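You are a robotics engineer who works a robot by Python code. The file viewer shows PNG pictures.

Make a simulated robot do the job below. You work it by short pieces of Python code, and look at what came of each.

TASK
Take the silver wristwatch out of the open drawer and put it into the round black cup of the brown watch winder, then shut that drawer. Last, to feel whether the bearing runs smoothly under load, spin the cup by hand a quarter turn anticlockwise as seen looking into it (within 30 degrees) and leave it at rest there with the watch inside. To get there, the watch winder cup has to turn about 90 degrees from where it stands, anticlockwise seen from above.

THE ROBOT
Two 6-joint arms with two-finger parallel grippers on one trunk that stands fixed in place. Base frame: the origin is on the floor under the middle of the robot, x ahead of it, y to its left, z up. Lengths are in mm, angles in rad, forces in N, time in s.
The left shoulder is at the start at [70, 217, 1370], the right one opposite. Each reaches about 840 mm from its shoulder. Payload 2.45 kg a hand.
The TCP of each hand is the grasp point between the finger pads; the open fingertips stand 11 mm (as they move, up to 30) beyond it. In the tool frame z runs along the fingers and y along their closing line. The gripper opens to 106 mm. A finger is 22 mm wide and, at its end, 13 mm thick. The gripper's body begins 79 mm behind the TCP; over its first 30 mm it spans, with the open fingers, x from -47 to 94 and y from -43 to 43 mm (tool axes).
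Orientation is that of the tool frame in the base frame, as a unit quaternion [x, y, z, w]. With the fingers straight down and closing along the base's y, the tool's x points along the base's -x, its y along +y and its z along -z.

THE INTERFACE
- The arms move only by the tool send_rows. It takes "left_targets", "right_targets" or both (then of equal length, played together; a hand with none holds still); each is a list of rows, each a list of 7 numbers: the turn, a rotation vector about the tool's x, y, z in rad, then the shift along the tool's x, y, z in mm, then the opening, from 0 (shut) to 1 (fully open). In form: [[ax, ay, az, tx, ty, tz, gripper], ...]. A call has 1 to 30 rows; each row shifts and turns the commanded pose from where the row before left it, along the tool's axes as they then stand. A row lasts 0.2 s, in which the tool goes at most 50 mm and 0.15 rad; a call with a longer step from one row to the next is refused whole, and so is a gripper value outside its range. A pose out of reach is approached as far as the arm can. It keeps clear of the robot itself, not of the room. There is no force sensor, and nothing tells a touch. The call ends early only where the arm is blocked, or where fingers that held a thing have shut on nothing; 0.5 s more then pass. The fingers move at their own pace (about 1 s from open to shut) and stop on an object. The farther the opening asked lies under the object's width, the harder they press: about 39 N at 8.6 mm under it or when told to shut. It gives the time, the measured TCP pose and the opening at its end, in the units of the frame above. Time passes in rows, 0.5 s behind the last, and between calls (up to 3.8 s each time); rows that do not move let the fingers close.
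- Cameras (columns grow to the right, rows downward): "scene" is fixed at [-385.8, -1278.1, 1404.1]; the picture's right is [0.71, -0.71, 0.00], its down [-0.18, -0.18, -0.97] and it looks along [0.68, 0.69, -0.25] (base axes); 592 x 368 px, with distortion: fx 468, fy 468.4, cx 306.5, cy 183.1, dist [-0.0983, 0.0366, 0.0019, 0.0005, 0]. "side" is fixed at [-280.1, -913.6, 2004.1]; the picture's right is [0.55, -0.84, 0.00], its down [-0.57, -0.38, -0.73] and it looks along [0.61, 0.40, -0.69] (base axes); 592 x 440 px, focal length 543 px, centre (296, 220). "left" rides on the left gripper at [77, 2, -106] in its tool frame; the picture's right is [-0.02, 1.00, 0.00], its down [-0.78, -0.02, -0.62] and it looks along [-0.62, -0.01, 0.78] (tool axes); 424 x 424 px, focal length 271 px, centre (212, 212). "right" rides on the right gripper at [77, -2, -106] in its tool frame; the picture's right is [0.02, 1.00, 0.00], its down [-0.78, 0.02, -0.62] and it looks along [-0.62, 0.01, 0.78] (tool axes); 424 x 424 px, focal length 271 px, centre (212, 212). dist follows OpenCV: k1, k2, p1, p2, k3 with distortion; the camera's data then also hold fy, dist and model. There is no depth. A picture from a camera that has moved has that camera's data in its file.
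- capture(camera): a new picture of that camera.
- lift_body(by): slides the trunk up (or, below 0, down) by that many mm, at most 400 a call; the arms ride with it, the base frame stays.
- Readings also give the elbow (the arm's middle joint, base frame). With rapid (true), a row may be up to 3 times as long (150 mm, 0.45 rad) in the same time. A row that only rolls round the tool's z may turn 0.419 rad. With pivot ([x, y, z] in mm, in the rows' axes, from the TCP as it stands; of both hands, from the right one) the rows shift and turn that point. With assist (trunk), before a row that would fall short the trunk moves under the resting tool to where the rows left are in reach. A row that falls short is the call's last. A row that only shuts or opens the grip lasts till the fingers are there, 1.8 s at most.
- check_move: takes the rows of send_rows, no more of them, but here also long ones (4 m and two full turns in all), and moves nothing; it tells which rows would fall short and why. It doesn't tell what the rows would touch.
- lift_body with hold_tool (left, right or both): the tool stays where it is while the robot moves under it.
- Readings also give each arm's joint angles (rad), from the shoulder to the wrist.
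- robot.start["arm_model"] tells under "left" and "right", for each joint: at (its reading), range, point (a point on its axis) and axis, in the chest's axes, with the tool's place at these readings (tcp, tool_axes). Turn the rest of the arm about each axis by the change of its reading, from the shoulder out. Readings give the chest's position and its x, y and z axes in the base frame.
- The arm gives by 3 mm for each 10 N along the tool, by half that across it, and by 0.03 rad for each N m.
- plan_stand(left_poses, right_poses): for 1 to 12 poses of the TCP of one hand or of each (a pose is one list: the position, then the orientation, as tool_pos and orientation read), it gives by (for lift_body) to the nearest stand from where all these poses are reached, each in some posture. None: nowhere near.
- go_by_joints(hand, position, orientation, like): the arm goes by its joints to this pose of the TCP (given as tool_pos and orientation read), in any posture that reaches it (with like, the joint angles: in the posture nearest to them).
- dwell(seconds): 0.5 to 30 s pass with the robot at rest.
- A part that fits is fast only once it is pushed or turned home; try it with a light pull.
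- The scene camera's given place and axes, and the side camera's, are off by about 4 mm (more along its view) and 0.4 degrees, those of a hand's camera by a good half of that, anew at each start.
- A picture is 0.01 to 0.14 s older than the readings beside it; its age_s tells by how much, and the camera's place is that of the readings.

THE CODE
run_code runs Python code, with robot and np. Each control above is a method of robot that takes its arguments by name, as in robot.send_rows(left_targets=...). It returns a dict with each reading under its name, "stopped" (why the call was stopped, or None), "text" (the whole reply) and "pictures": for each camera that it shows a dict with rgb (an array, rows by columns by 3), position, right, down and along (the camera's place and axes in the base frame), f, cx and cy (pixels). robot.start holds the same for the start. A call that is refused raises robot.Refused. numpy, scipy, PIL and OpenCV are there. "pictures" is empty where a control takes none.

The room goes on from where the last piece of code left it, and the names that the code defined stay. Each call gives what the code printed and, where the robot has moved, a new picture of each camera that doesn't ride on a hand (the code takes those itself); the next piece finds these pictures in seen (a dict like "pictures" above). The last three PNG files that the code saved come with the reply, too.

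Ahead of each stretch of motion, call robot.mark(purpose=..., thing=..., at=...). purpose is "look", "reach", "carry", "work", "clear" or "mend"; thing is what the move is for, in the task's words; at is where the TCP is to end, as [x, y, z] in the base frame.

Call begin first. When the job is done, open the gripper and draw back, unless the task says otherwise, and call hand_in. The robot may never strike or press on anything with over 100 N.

Request:
begin()

```text
The code runs in /workdir/runs/start0.
clock: 0.0
left_tool_pos: [598.2, -7.5, 1401.7]
left_orientation: [-0.001, 1.0, 0.001, -0.001]
left_finger_gap: 106.1
left_joint angles: [1.995, -0.363, 0.0, 0.044, 0.162, -2.005, 0.401]
left_elbow: [311.0, 112.6, 1509.8]
right_tool_pos: [344.9, -428.1, 1373.2]
right_orientation: [0.0, 1.0, 0.0, -0.001]
right_finger_gap: 106.1
right_joint angles: [0.494, 1.89, 0.0, 1.909, 2.033, -1.934, 0.344]
right_elbow: [50.6, -500.3, 1465.8]
trunk travel left (down, up): [-842.0, 98.0]
chest position: [3.1, -2.4, 1368.3]
chest axes: [[1.0, 0.0, -0.0028], [0.0, 1.0, 0.0019], [0.0028, -0.0019, 1.0]]
at 0 s; pictures: scene, side
```

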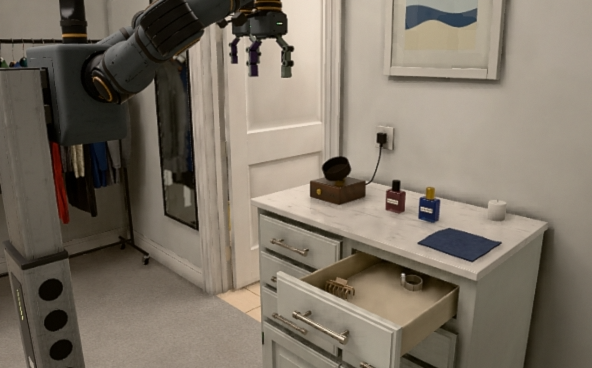

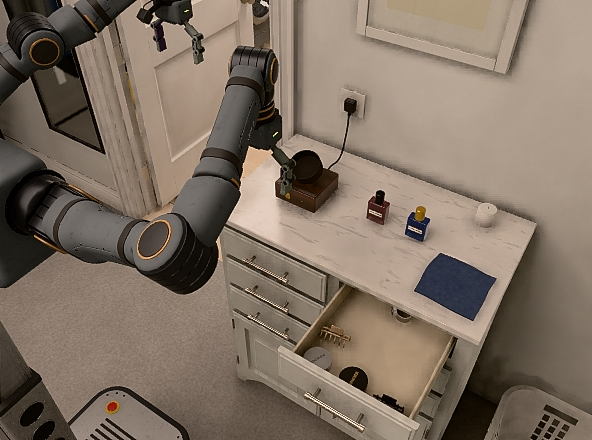

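```python
from PIL import Image
import cv2
S=robot.start
print(S.keys()); print(S['arm_model'])
def save(pic,name,box=None,k=2):
    a=pic['rgb'] if isinstance(pic,dict) else pic
    im=Image.fromarray(np.asarray(a).astype(np.uint8))
    if box: im=im.crop(box)
    im=im.resize((int(im.width*k),int(im.height*k)),Image.BICUBIC); im.save(name)
P0=S['pictures']
for c in P0: print(c,{k:v for k,v in P0[c].items() if k!='rgb'})
L=robot.capture(camera='left'); R=robot.capture(camera='right')
print(L.keys())
L0=L['pictures']['left'];R0=R['pictures']['right']
save(L0,'l.png');save(R0,'r.png')
save(P0['scene'],'s.png',(240,130,560,368),4)
for p in (L0,R0): print({k:v for k,v in p.items() if k!='rgb'})
```

```text
dict_keys(['stopped', 'text', 'clock', 'left_tool_pos', 'left_orientation', 'left_finger_gap', 'left_joint angles', 'left_elbow', 'right_tool_pos', 'right_orientation', 'right_finger_gap', 'right_joint angles', 'right_elbow', 'trunk travel left (down, up)', 'chest position', 'chest axes', 'pictures', 'arm_model'])
{'left': {'at': [1.99456, -0.36285, 0.0, 0.04294, 0.16179, -2.00608, 0.40212], 'range': [[-1.15192, 2.96706], [-0.40143, 2.56563], [0.0, 0.0], [0.03491, 2.51327], [-2.86234, 2.86234], [-2.00713, 0.95993], [-3.00197, 3.00197]], 'point': [[66.2, 150.2, 0.3], [66.2, 219.2, 0.2], [142.2, 187.6, 34.8], [307.3, 113.9, 142.4], [406.5, 76.9, 160.0], [589.0, -0.6, 253.4], [589.3, -0.8, 198.4]], 'axis': [[0.0, -1.0, 0.0019], [-0.4136, 0.0017, 0.9104], [0.0, 0.0, 0.0], [-0.3231, -0.9352, -0.145], [-0.8326, 0.3537, -0.4262], [-0.3914, -0.9202, 0.0008], [-0.0042, 0.0026, 1.0]], 'slides': [False, False, False, False, False, False, False], 'tcp': [589.9, -1.2, 36.4], 'tool_axes': [[-1.0, -0.0001, -0.0042], [-0.0001, 1.0, -0.0026], [0.0042, -0.0026, -1.0]]}, 'right': {'at': [0.49428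, 1.89106, 0.0, 1.90922, 2.03383, -1.93295, 0.34313], 'range': [[-1.15192, 2.96706], [-0.40143, 2.56563], [0.0, 0.0], [0.03491, 2.51327], [-2.86234, 2.86234], [-2.00713, 0.95993], [-3.00197, 3.00197]], 'point': [[66.2, -145.1, 0.9], [66.2, -214.1, 1.0], [52.8, -298.8, 25.9], [47.5, -496.4, 98.0], [142.7, -490.3, 147.3], [335.4, -421.1, 225.7], [335.6, -421.2, 170.7]], 'axis': [[0.0, -1.0, 0.0019], [-0.879, -0.0009, -0.4769], [0.0, 0.0, 0.0], [-0.4526, 0.3164, 0.8337], [0.879, 0.3158, 0.3574], [0.3365, -0.9417, 0.0044], [0.0045, -0.003, -1.0]], 'slides': [False, False, False, False, False, False, False], 'tcp': [336.3, -421.7, 8.7], 'tool_axes': [[-1.0, -0.0001, -0.0045], [-0.0001, 1.0, -0.003], [0.0045, -0.003, -1.0]]}}
scene {'position': array([ -385.8, -1278.1,  1404.1]), 'right': array([ 0.7076, -0.7066,  0.    ]), 'down': array([-0.1774, -0.1777, -0.968 ]), 'along': array([ 0.6839,  0.685 , -0.2511]), 'f': 468.0, 'cx': 306.5, 'cy': 183.1, 'fy': 468.4, 'dist': array([-0.0983,  0.0366,  0.0019,  0.0005,  0.    ]), 'model': 'radial', 'age_s': 0.102}
right {'position': array([ 267.9, -428.6, 1478.8]), 'right': array([-0.0221,  0.9998,  0.001 ]), 'down': array([0.7832, 0.0167, 0.6214]), 'along': array([ 0.6213,  0.0146, -0.7834]), 'f': 271.1, 'cx': 212.0, 'cy': 212.0, 'age_s': 0.11}
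left {'position': array([ 520.9,   -4.9, 1507.5]), 'right': array([0.0219, 0.9998, 0.0011]), 'down': array([ 0.7836, -0.0179,  0.621 ]), 'along': array([ 0.6208, -0.0128, -0.7838]), 'f': 271.1, 'cx': 212.0, 'cy': 212.0, 'age_s': 0.11}
side {'position': array([-280.1, -913.6, 2004.1]), 'right': array([ 0.547 , -0.8371,  0.    ]), 'down': array([-0.5747, -0.3756, -0.7271]), 'along': array([ 0.6086,  0.3977, -0.6866]), 'f': 543.1, 'cx': 296.0, 'cy': 220.0, 'age_s': 0.112}
dict_keys(['stopped', 'text', 'taken', 'pictures'])
{'position': array([ 520.9,   -4.9, 1507.5]), 'right': array([0.0219, 0.9998, 0.0011]), 'down': array([ 0.7836, -0.0179,  0.621 ]), 'along': array([ 0.6208, -0.0128, -0.7838]), 'f': 271.1, 'cx': 212.0, 'cy': 212.0, 'age_s': 0.11}
{'position': array([ 267.9, -428.6, 1478.8]), 'right': array([-0.0221,  0.9998,  0.001 ]), 'down': array([0.7832, 0.0167, 0.6214]), 'along': array([ 0.6213,  0.0146, -0.7834]), 'f': 271.1, 'cx': 212.0, 'cy': 212.0, 'age_s': 0.11}
at 0 s; pictures: l.png, r.png, s.png
```

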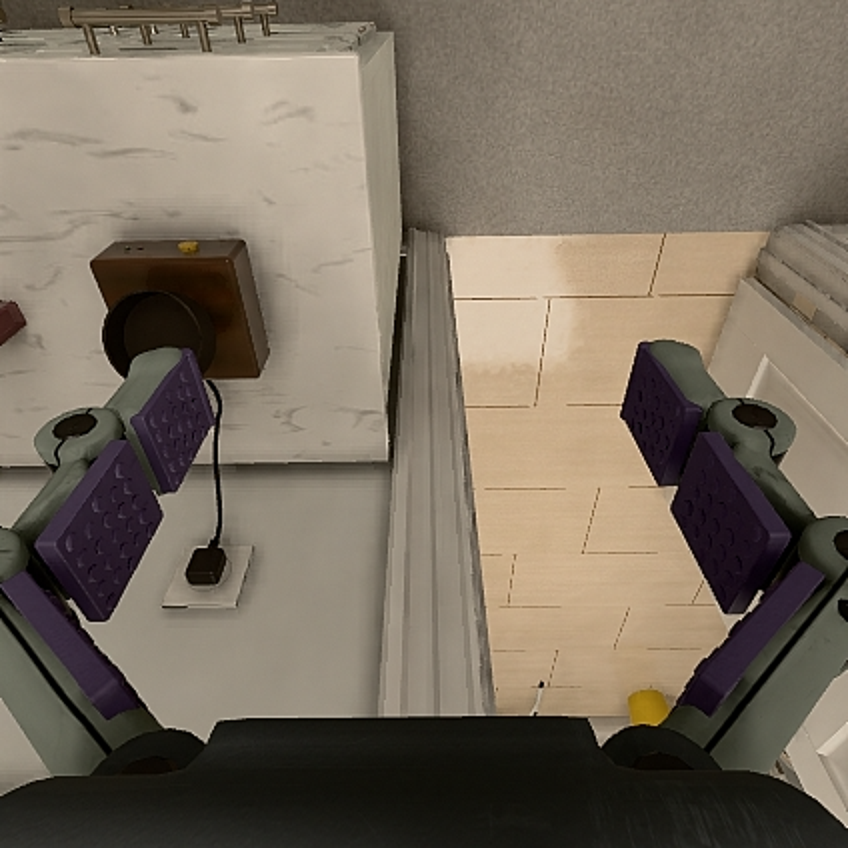

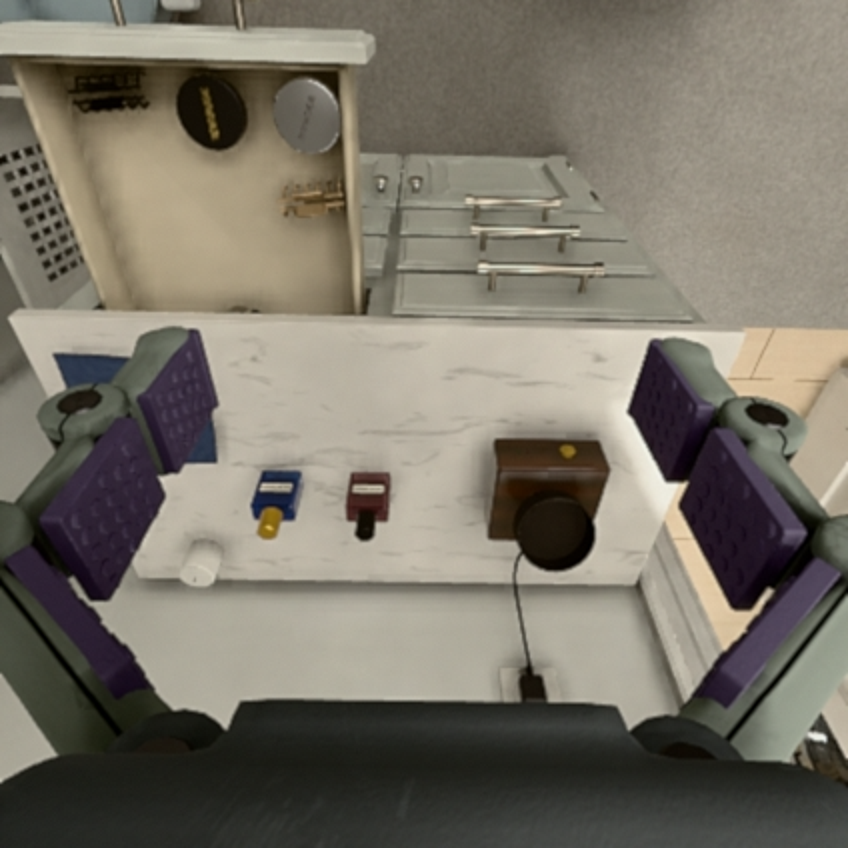

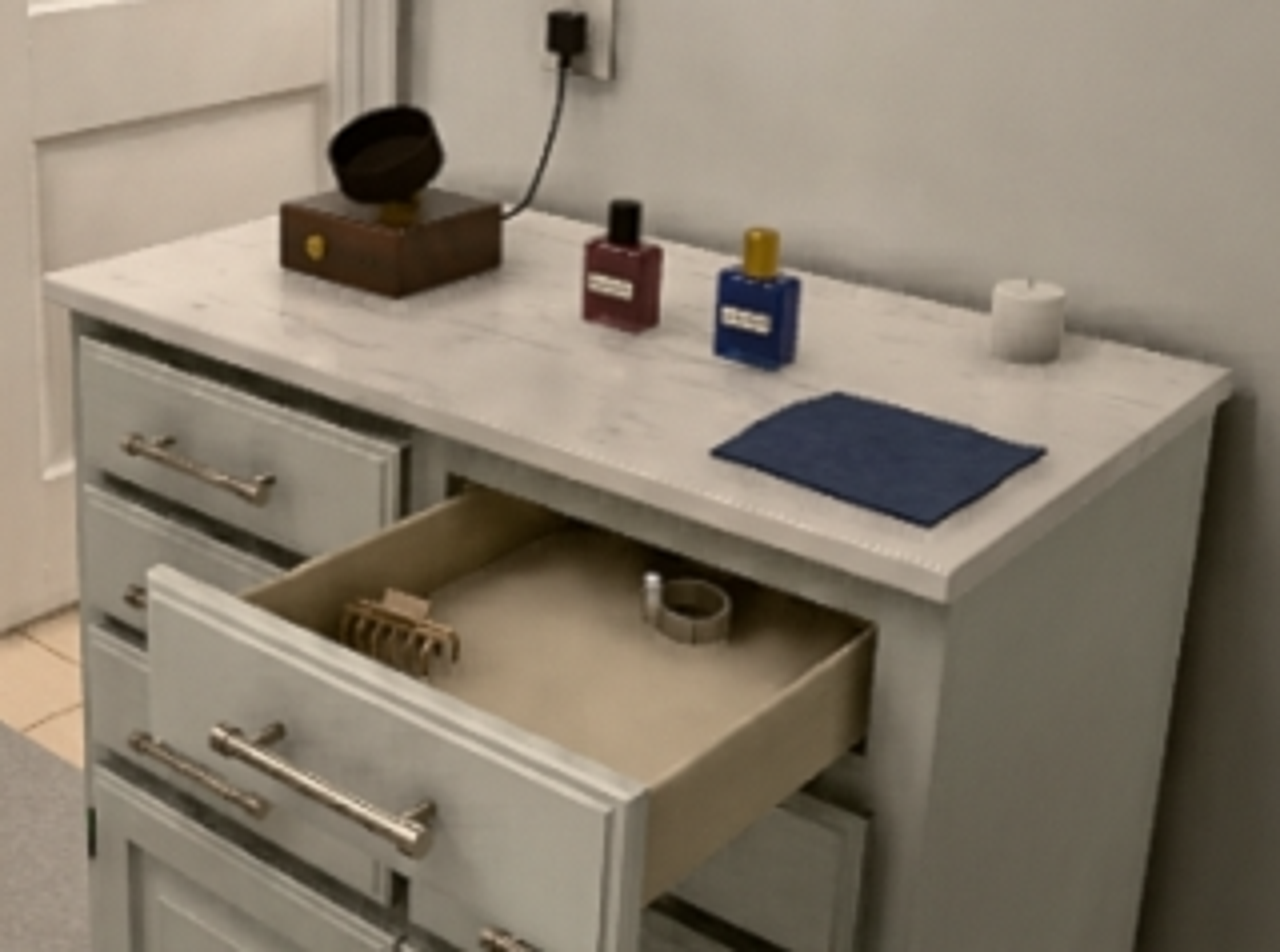

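```python
def zoom(pic,name,box,k=6,grid=10,gain=1.0,gamma=1.0):
    a=pic['rgb'] if isinstance(pic,dict) else pic
    a=np.clip(255*(np.asarray(a)/255.)**gamma*gain,0,255).astype(np.uint8)
    x0,y0,x1,y1=box
    im=cv2.resize(a[y0:y1,x0:x1],None,fx=k,fy=k,interpolation=cv2.INTER_CUBIC).copy()
    if grid:
        for x in range((x0//grid+1)*grid,x1,grid):
            X=int((x-x0+.5)*k); cv2.line(im,(X,0),(X,8),(0,255,0),1); cv2.putText(im,str(x),(X-12,20),0,0.35,(0,255,0),1)
        for y in range((y0//grid+1)*grid,y1,grid):
            Y=int((y-y0+.5)*k); cv2.line(im,(0,Y),(8,Y),(0,255,0),1); cv2.putText(im,str(y),(10,Y+4),0,0.35,(0,255,0),1)
        for x in range((x0//grid+1)*grid,x1,grid):
            for y in range((y0//grid+1)*grid,y1,grid):
                cv2.circle(im,(int((x-x0+.5)*k),int((y-y0+.5)*k)),1,(0,255,0),-1)
    Image.fromarray(im).save(name)
def ray(p,u,v):
    f=p['f'];fy=p.get('fy',f)
    if 'dist' in p:
        K=np.array([[f,0,p['cx']],[0,fy,p['cy']],[0,0,1.]])
        x,y=cv2.undistortPoints(np.array([[[u,v]]],float),K,np.array(p['dist'],float))[0,0]
    else: x=(u-p['cx'])/f;y=(v-p['cy'])/fy
    d=np.array(p['right'])*x+np.array(p['down'])*y+np.array(p['along'])
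    return np.array(p['position'],float),d/np.linalg.norm(d)
def proj(p,X):
    X=np.atleast_2d(X)-np.array(p['position'])
    z=X@p['along'];x=X@p['right']/z;y=X@p['down']/z
    if 'dist' in p:
        k1,k2,p1,p2,k3=p['dist'];r=x*x+y*y;s=1+k1*r+k2*r*r+k3*r**3
        x,y=x*s+2*p1*x*y+p2*(r+2*x*x),y*s+p1*(r+2*y*y)+2*p2*x*y
    return np.c_[p['cx']+p['f']*x,p['cy']+p.get('fy',p['f'])*y]
def tri(*obs):
    A=np.zeros((3,3));b=np.zeros(3);rs=[]
    for p,u,v in obs:
        o,d=ray(p,u,v);M=np.eye(3)-np.outer(d,d);A+=M;b+=M@o;rs.append((o,M))
    X=np.linalg.solve(A,b)
    return X.round(1),[round(float(np.linalg.norm(M@(X-o))),1) for o,M in rs]
def onz(p,u,v,z):
    o,d=ray(p,u,v);return (o+d*(z-o[2])/d[2]).round(1)
def onx(p,u,v,x):
    o,d=ray(p,u,v);return (o+d*(x-o[0])/d[0]).round(1)
SC=P0['scene'];SD=P0['side']
zoom(SD,'a.png',(265,260,505,440),5)
zoom(SD,'b.png',(215,120,385,250),7,gamma=0.7)
zoom(SC,'c.png',(380,255,440,305),16,grid=5)
```

```text
at 0 s; pictures: a.png, b.png, c.png
```

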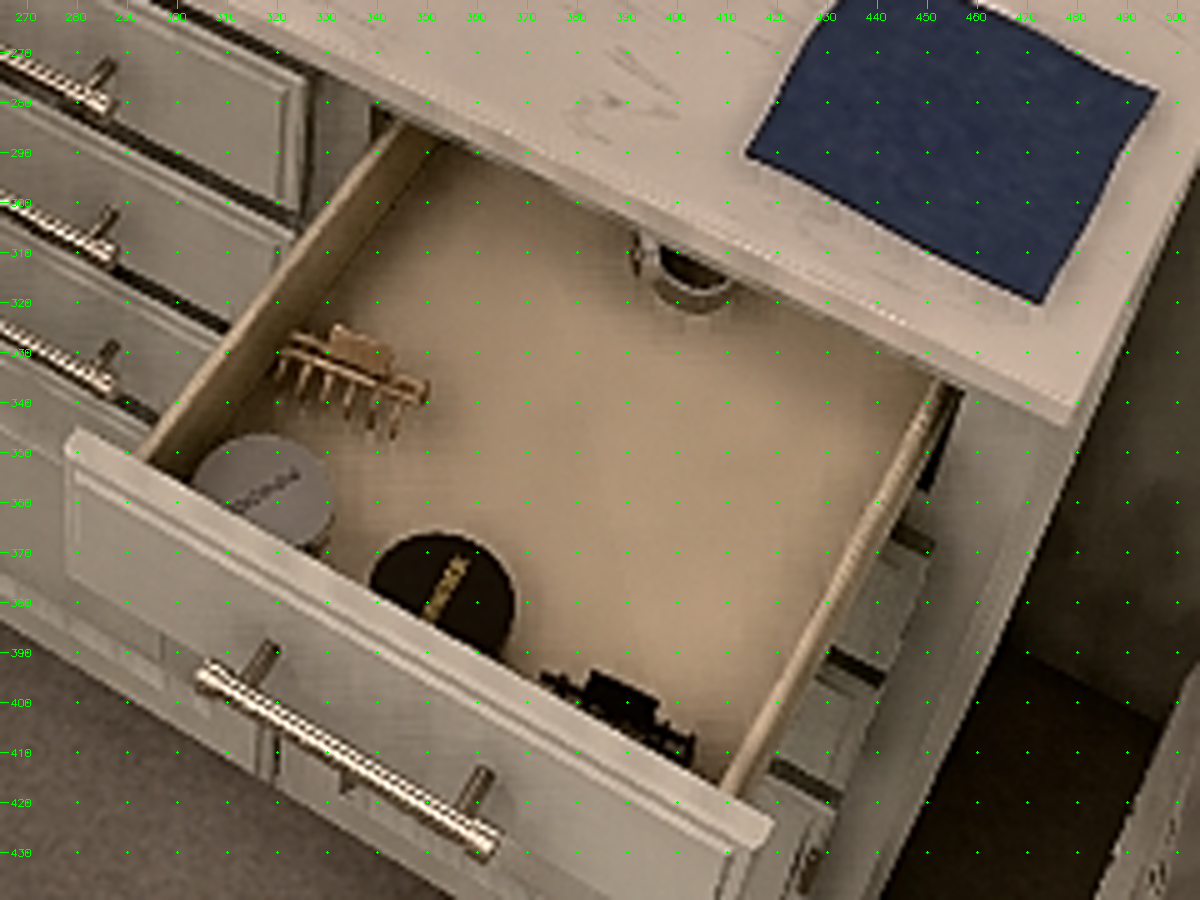

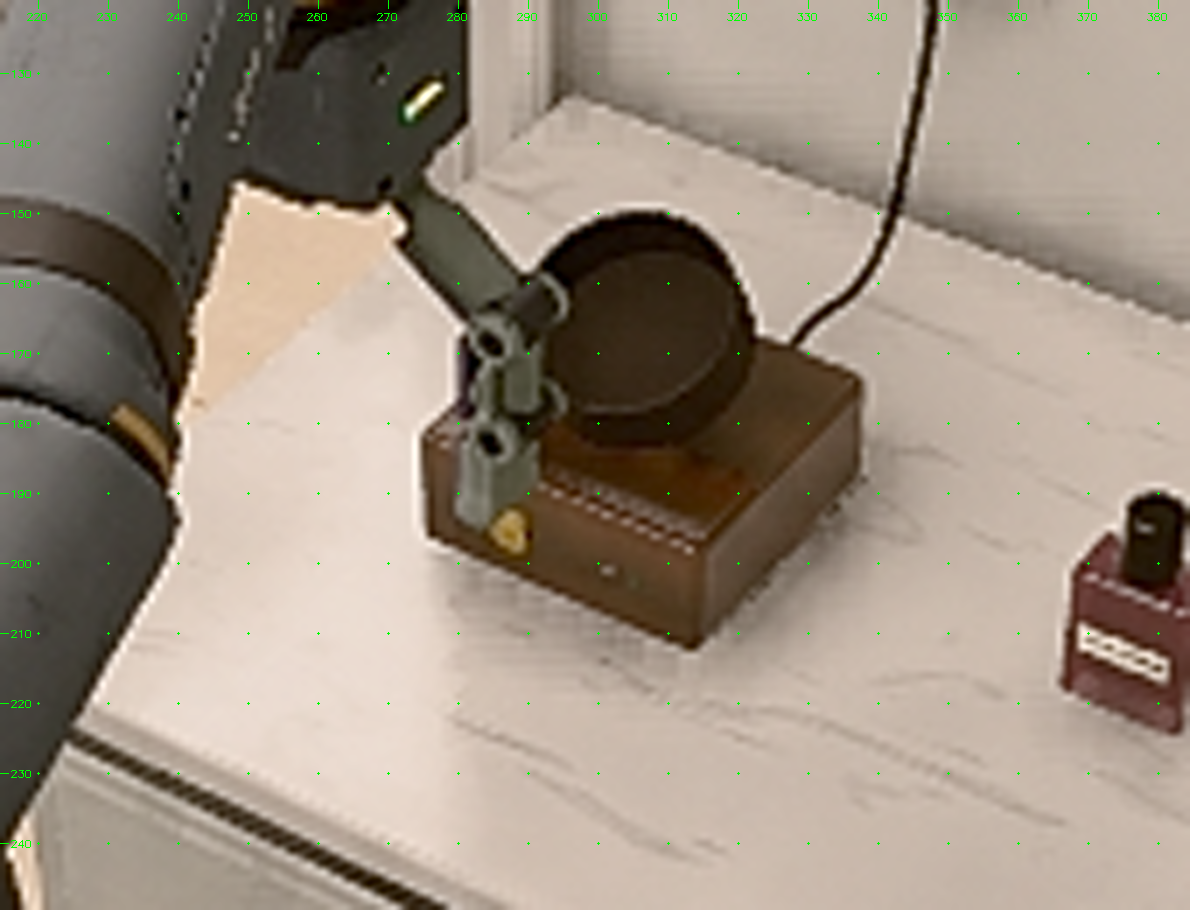

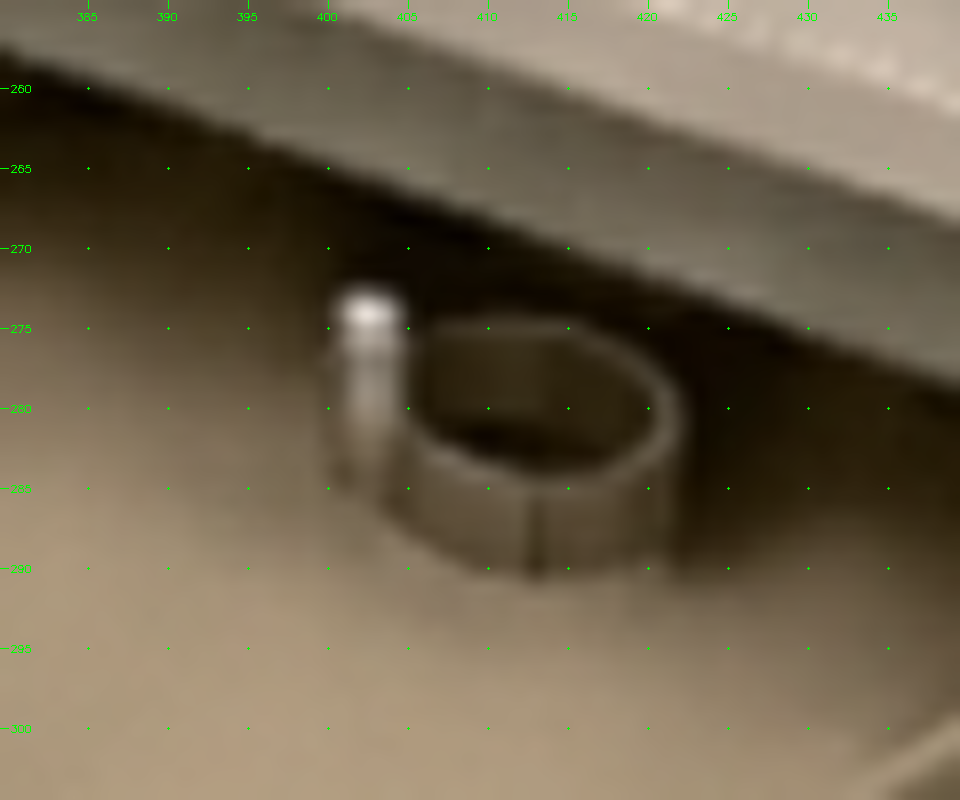

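```python
zoom(SC,'a.png',(265,225,495,368),5)
zoom(R0,'b.png',(0,0,210,180),6)
zoom(SC,'c.png',(295,145,380,212),13,grid=5,gamma=0.55)
```

```text
at 0 s; pictures: a.png, b.png, c.png
```

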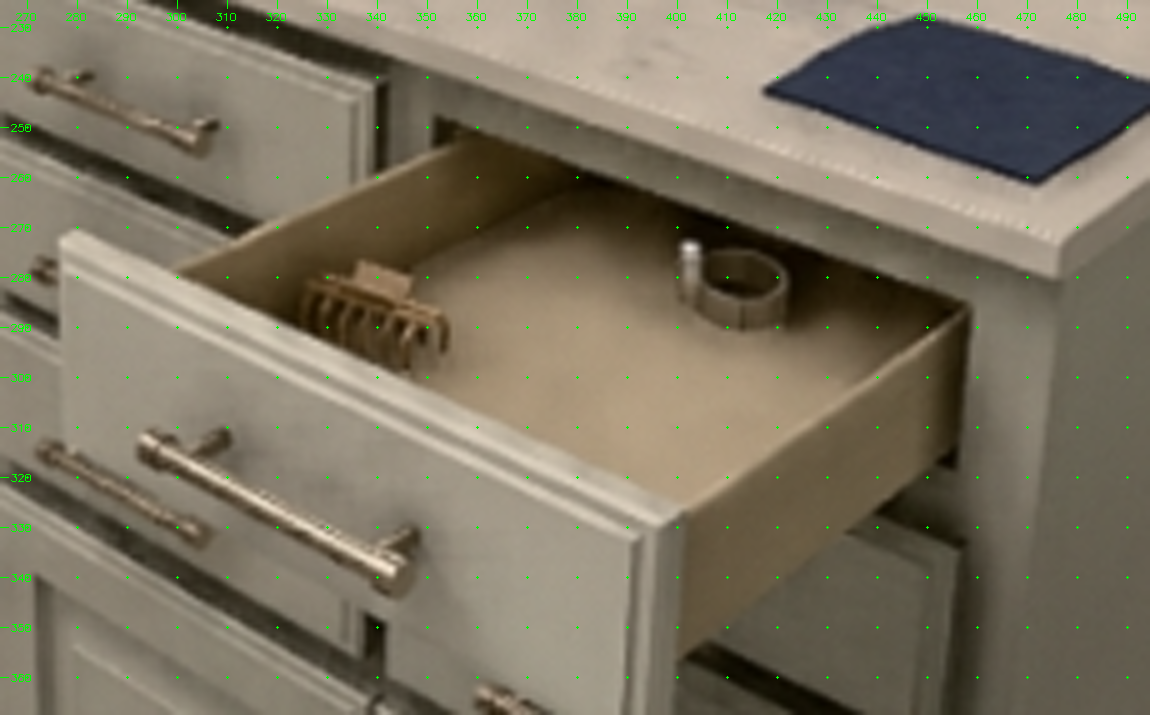

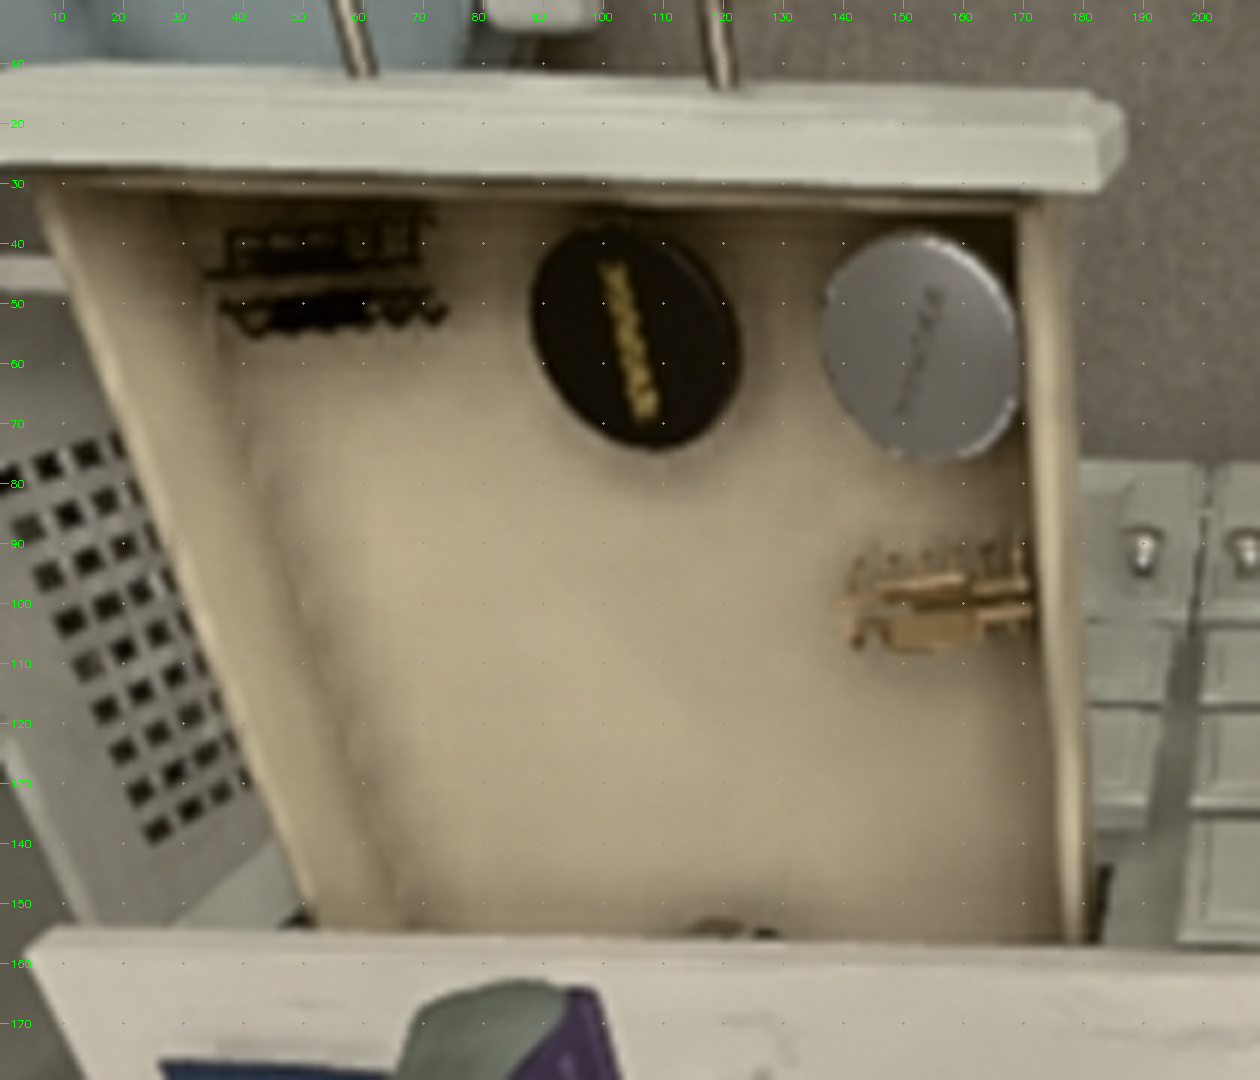

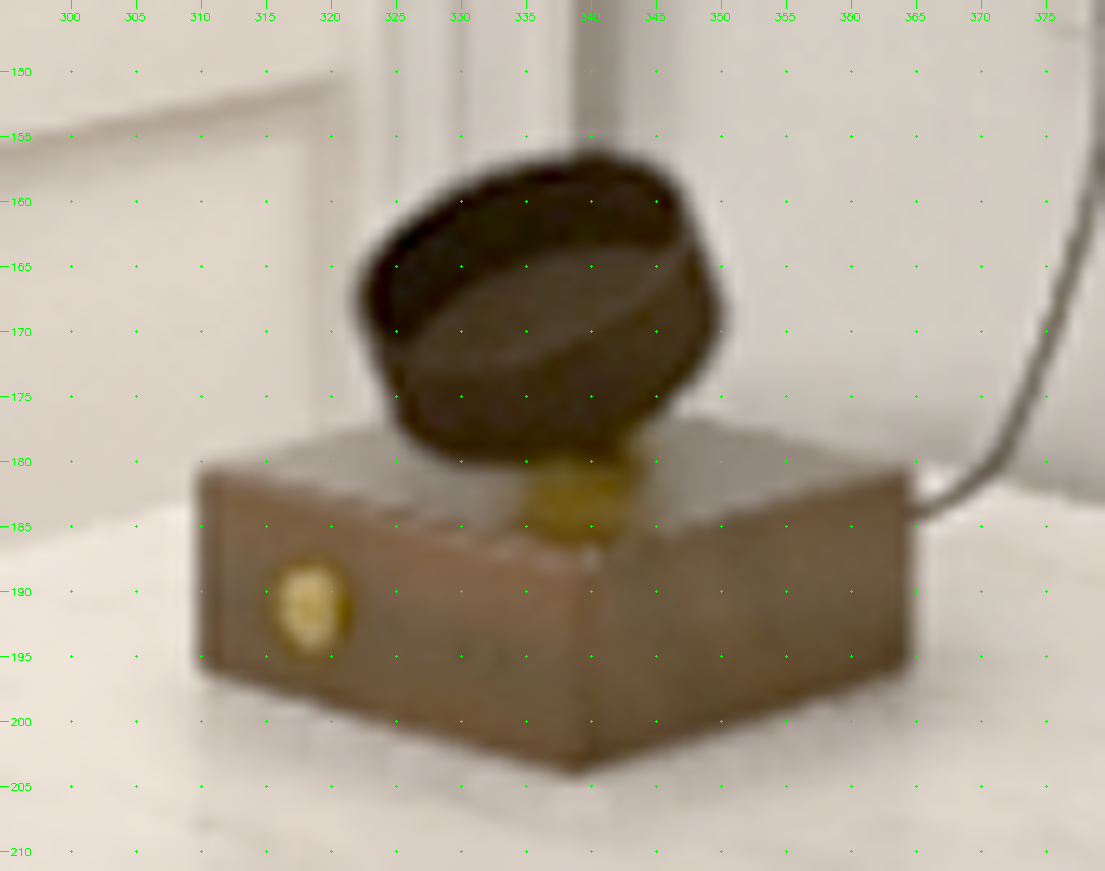

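```python
zoom(R0,'a.png',(235,210,315,295),11,grid=5,gamma=0.55)
zoom(L0,'b.png',(35,110,145,200),10,grid=5,gamma=0.55)
zoom(SD,'c.png',(270,140,345,215),12,grid=5,gamma=0.55)
```

```text
at 0 s; pictures: a.png, b.png, c.png
```

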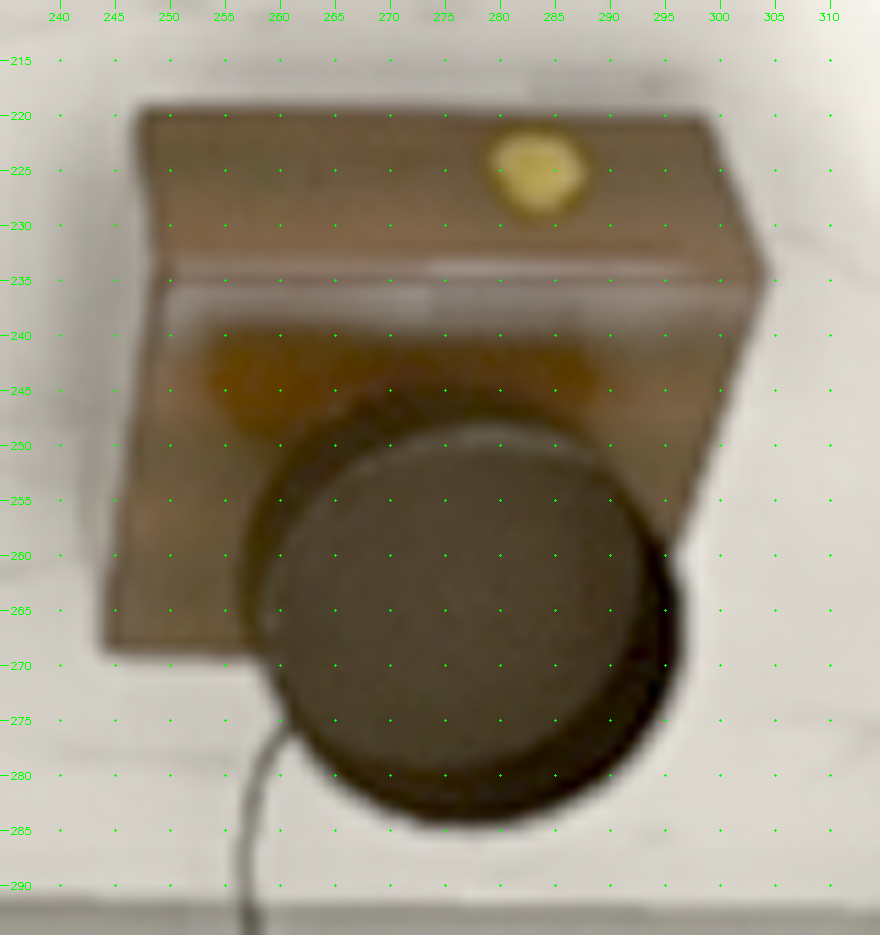

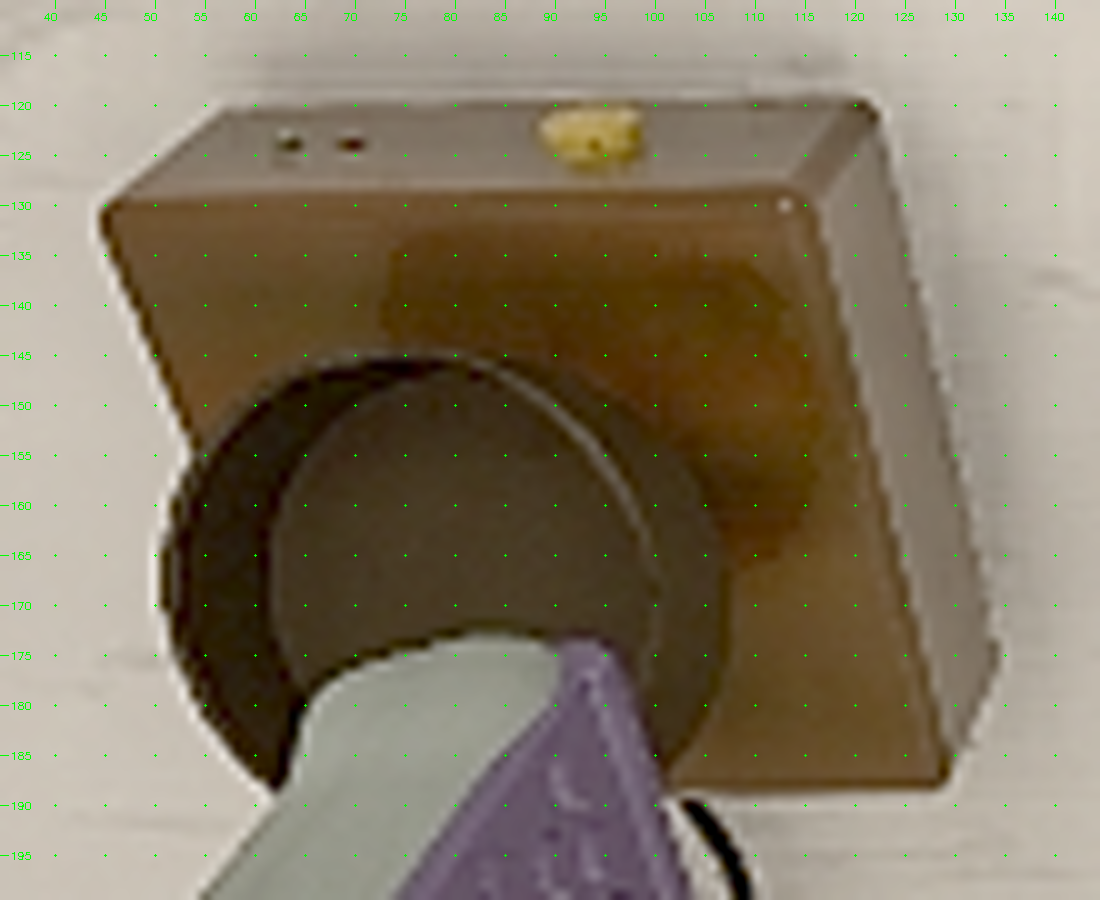

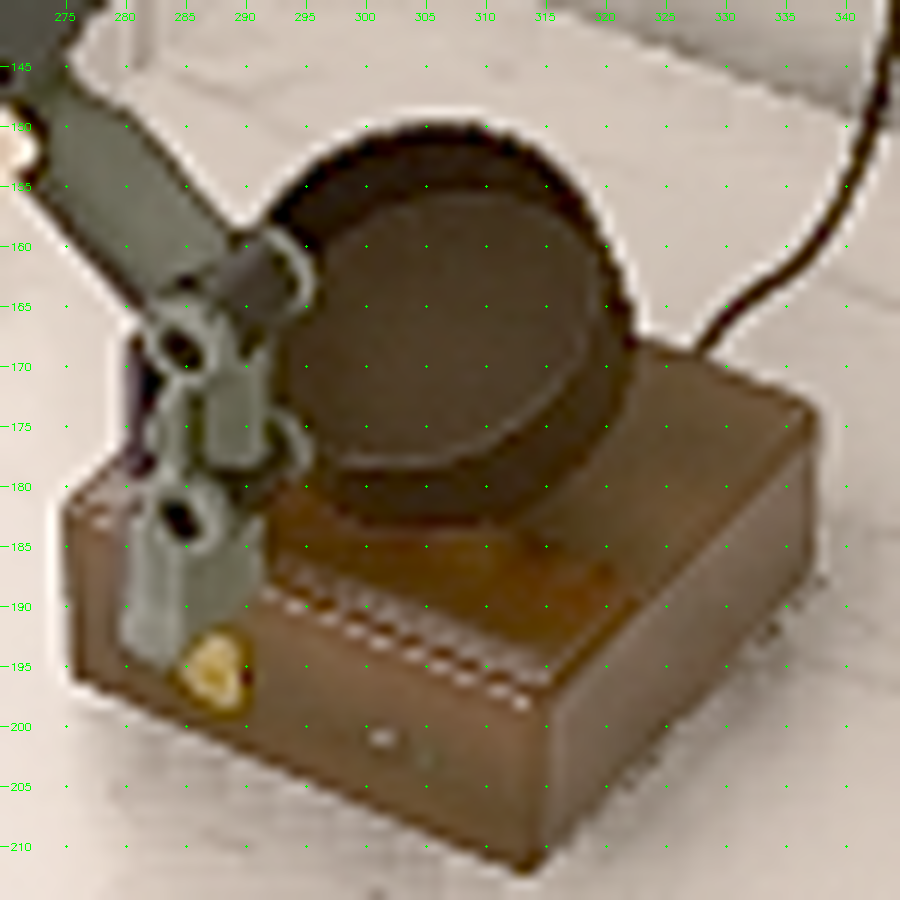

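```python
pts={
'top front right':[(SC,477,273.5),(SD,479,341),(R0,4.3,158.3)],
'top back right':[(SC,548,222.5),(SD,537,223),(R0,69,288)],
'top front left':[(SC,251.5,198.5),(R0,371.5,165),(L0,178.5,28.5)],
'top back left':[(SD,296,133.5),(R0,319,292),(L0,194,230)],
'cloth FL':[(SC,417.3,242.7),(SD,413.7,290.3)],
'cloth FR':[(SC,472,261.3),(SD,472.7,320.3),(R0,26.3,176.5)],
'dfront TL':[(SC,280,270.3),(SD,280.3,345.3),(R0,182.5,31.3)],
'dfront TL front':[(SC,276.5,272.3),(SD,277.5,349.3),(R0,182.5,21)],
'dfront TR':[(SC,401,327),(SD,419.5,423.5)],
'dfront TR front':[(SC,396,330),(SD,416.5,428.5)],
'handle L':[(SC,294,313),(SD,305,394.3)],
'handle R':[(SC,344.5,339.8),(SD,363.5,429.3)],
'post L':[(SC,309,312),(SD,319,389)],
'post R':[(SC,346.5,332),(SD,362,414)],
'knob':[(SC,318.3,191.3),(SD,287.3,195.5),(R0,283.5,225),(L0,93.8,122.5)],
'w FR bottom':[(SC,339,204.3),(SD,313.5,212.3),(R0,247,219.3),(L0,56.5,120.5)],
'w FL bottom':[(SC,309.7,196.3),(SD,275.8,196),(R0,299,220),(L0,122.5,119.3)],
'w FR top':[(SC,339.5,187.5),(SD,315,197.5),(R0,248.7,234),(L0,44.3,129.7)],
'w FL top':[(SC,309.7,180.5),(SD,274.6,181.5),(R0,304.5,234.5),(L0,115,128.5)],
'w BR top':[(SC,364.7,180.3),(SD,337.8,173.5),(R0,243.6,269)],
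'watch top near':[(SC,413,284.5),(SD,403.5,317.8)],
'watch bot near':[(SC,413,290.5),(SD,403.5,322)],
'watch crown':[(SC,402.5,274),(SD,393.5,307.5)],
'clip top':[(SC,337,277.3),(SD,332,324.7),(R0,162,107)],
'side R top front':[(SC,401.5,326.5),(SD,410.5,418),(R0,7,29)],
'side R top back':[(SC,457.5,286),(SD,453,335)],
'opening TL':[(SC,351.5,247.5),(SD,338.5,280)],
'tin':[(SD,317.5,357.5),(R0,153,57.5)],
'tin2':[(SD,353.5,379),(R0,105,56)],
}
for k,v in pts.items(): print(k,*tri(*v))
```

```text
top front right [ 552.4 -874.3  946.2] [4.5, 2.9, 2.0]
top back right [1017.3 -876.6  948.7] [6.2, 0.8, 5.5]
top front left [557.9 -65.3 948.8] [5.7, 8.5, 4.6]
top back left [1021.3  -63.1  946.4] [2.7, 4.1, 5.6]
cloth FL [ 596.  -690.9  959. ] [2.6, 2.6]
cloth FR [ 594.8 -841.4  951.9] [4.2, 2.1, 2.8]
dfront TL [ 315.8 -480.5  904.8] [2.7, 3.4, 1.7]
dfront TL front [ 302.4 -480.9  904.1] [3.4, 2.7, 2.5]
dfront TR [ 314.3 -837.7  904.1] [0.8, 0.8]
dfront TR front [ 300.5 -836.4  903.2] [0.0, 0.0]
handle L [ 263.7 -584.9  852.5] [1.7, 1.7]
handle R [ 262.8 -737.1  853.3] [1.3, 1.3]
post L [ 293.1 -604.4  851.2] [1.3, 1.3]
post R [ 294.3 -716.5  848.4] [0.8, 0.8]
knob [ 704.4 -241.5  980.8] [4.8, 3.7, 4.0, 4.2]
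w FR bottom [ 709.1 -328.6  954.3] [4.1, 3.3, 3.0, 3.1]
w FL bottom [ 710.7 -194.6  952.2] [5.1, 3.6, 3.5, 3.4]
w FR top [ 709.5 -329.3 1009. ] [5.5, 2.1, 3.7, 3.4]
w FL top [ 709.3 -194.6 1007.9] [5.7, 3.2, 4.3, 3.4]
w BR top [ 828.6 -334.8 1015.6] [4.0, 0.4, 3.7]
watch top near [ 599.8 -682.1  836.8] [4.8, 4.8]
watch bot near [ 599.2 -684.2  820.4] [4.3, 4.3]
watch crown [ 600.1 -648.9  856.3] [3.5, 3.5]
clip top [ 464.4 -537.5  855. ] [2.4, 2.0, 1.6]
side R top front [ 330.6 -814.5  880.3] [15.1, 2.9, 12.5]
side R top back [ 581.6 -815.6  886.1] [4.6, 4.6]
opening TL [ 571.3 -495.4  896.7] [2.8, 2.8]
tin [ 371.1 -550.2  832.3] [1.3, 1.3]
tin2 [ 371.5 -652.2  825.9] [1.2, 1.2]
at 0 s; pictures: none, as the robot has not moved
```

```python
from scipy.optimize import least_squares
from scipy.spatial.transform import Rotation as Rot, Slerp
def adj(p,d):
    q=dict(p);Rm=Rot.from_rotvec(d[3:]).as_matrix()
    q['position']=np.array(p['position'])+d[:3]
    for k in('right','down','along'): q[k]=Rm@np.array(p[k])
    return q
cams=[SC,SD,R0,L0]
use=[k for k in pts if k not in('side R top front','side R top back','watch bot near','watch top near')]
X0=np.array([tri(*pts[k])[0] for k in use])
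def ci(p): return [i for i,c in enumerate(cams) if c is p][0]
def res(x):
    d=x[:24].reshape(4,6);X=x[24:].reshape(-1,3);cs=[adj(c,dd) for c,dd in zip(cams,d)];r=[]
    for k,Xk in zip(use,X):
        for p,u,v in pts[k]: r+=list((proj(cs[ci(p)],Xk)[0]-[u+.5,v+.5])/0.6)
    for i in range(4):
        s=1 if i<2 else .55
        r+=list(d[i,:3]/(3.5*s))+list(d[i,3:]/(0.005*s))
    return np.array(r)
sol=least_squares(res,np.r_[np.zeros(24),X0.ravel()],loss='soft_l1',x_scale='jac')
D=sol.x[:24].reshape(4,6);print(D.round(4))
for k,Xk in zip(use,sol.x[24:].reshape(-1,3)): print(k,Xk.round(1))
def fix(p,i):
    q=adj(p,D[i]);q['cx']=p['cx']-.5;q['cy']=p['cy']-.5;return q
sc,sd,r0,l0=[fix(c,i) for i,c in enumerate(cams)]
zoom(SC,'a.png',(345,240,465,320),9,grid=10,gamma=0.45)
zoom(SC,'b.png',(205,0,315,90),9,grid=10,gamma=0.6)
zoom(SD,'c.png',(380,295,425,330),20,grid=5,gamma=0.7)
```

```text
[[ 3.6150e-01 -4.3300e-02 -1.5212e+00 -1.3000e-03  3.7000e-03  7.0000e-04]
 [-1.0077e+00  4.3220e-01  1.3773e+00  1.9000e-03 -1.2000e-03 -1.9000e-03]
 [ 9.2280e-01  1.3860e-01  1.6560e-01  1.0000e-04 -2.4000e-03 -1.0000e-03]
 [-6.8820e-01 -2.5720e-01 -1.3090e-01 -4.0000e-04  2.1000e-03  1.2000e-03]]
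top front right [ 556.8 -875.5  940.9]
top back right [1026.7 -877.8  942.2]
top front left [560.8 -63.  941.5]
top back left [1024.6  -63.3  947.4]
cloth FL [ 606.1 -687.5  947.9]
cloth FR [ 599.5 -842.2  946.4]
dfront TL [ 319.8 -478.5  897.4]
dfront TL front [ 305.5 -478.7  897.1]
dfront TR [ 319.7 -835.9  894.6]
dfront TR front [ 305.9 -834.4  893.5]
handle L [ 269.7 -580.2  841.4]
handle R [ 268.2 -734.2  842.9]
post L [ 299.4 -600.   840. ]
post R [ 300.2 -713.3  837.7]
knob [ 708.2 -240.9  976.9]
w FR bottom [ 712.3 -328.3  951.1]
w FL bottom [ 714.6 -193.5  947.7]
w FR top [ 712.9 -328.8 1005. ]
w FL top [ 712.9 -193.4 1003.6]
w BR top [ 842.4 -329.4 1005.7]
watch crown [ 610.4 -645.   843.8]
clip top [ 469.8 -535.9  846.9]
opening TL [ 582.2 -489.2  884. ]
tin [ 374.  -549.2  831.2]
tin2 [ 374.4 -651.6  824.6]
at 0 s; pictures: a.png, b.png, c.png
```

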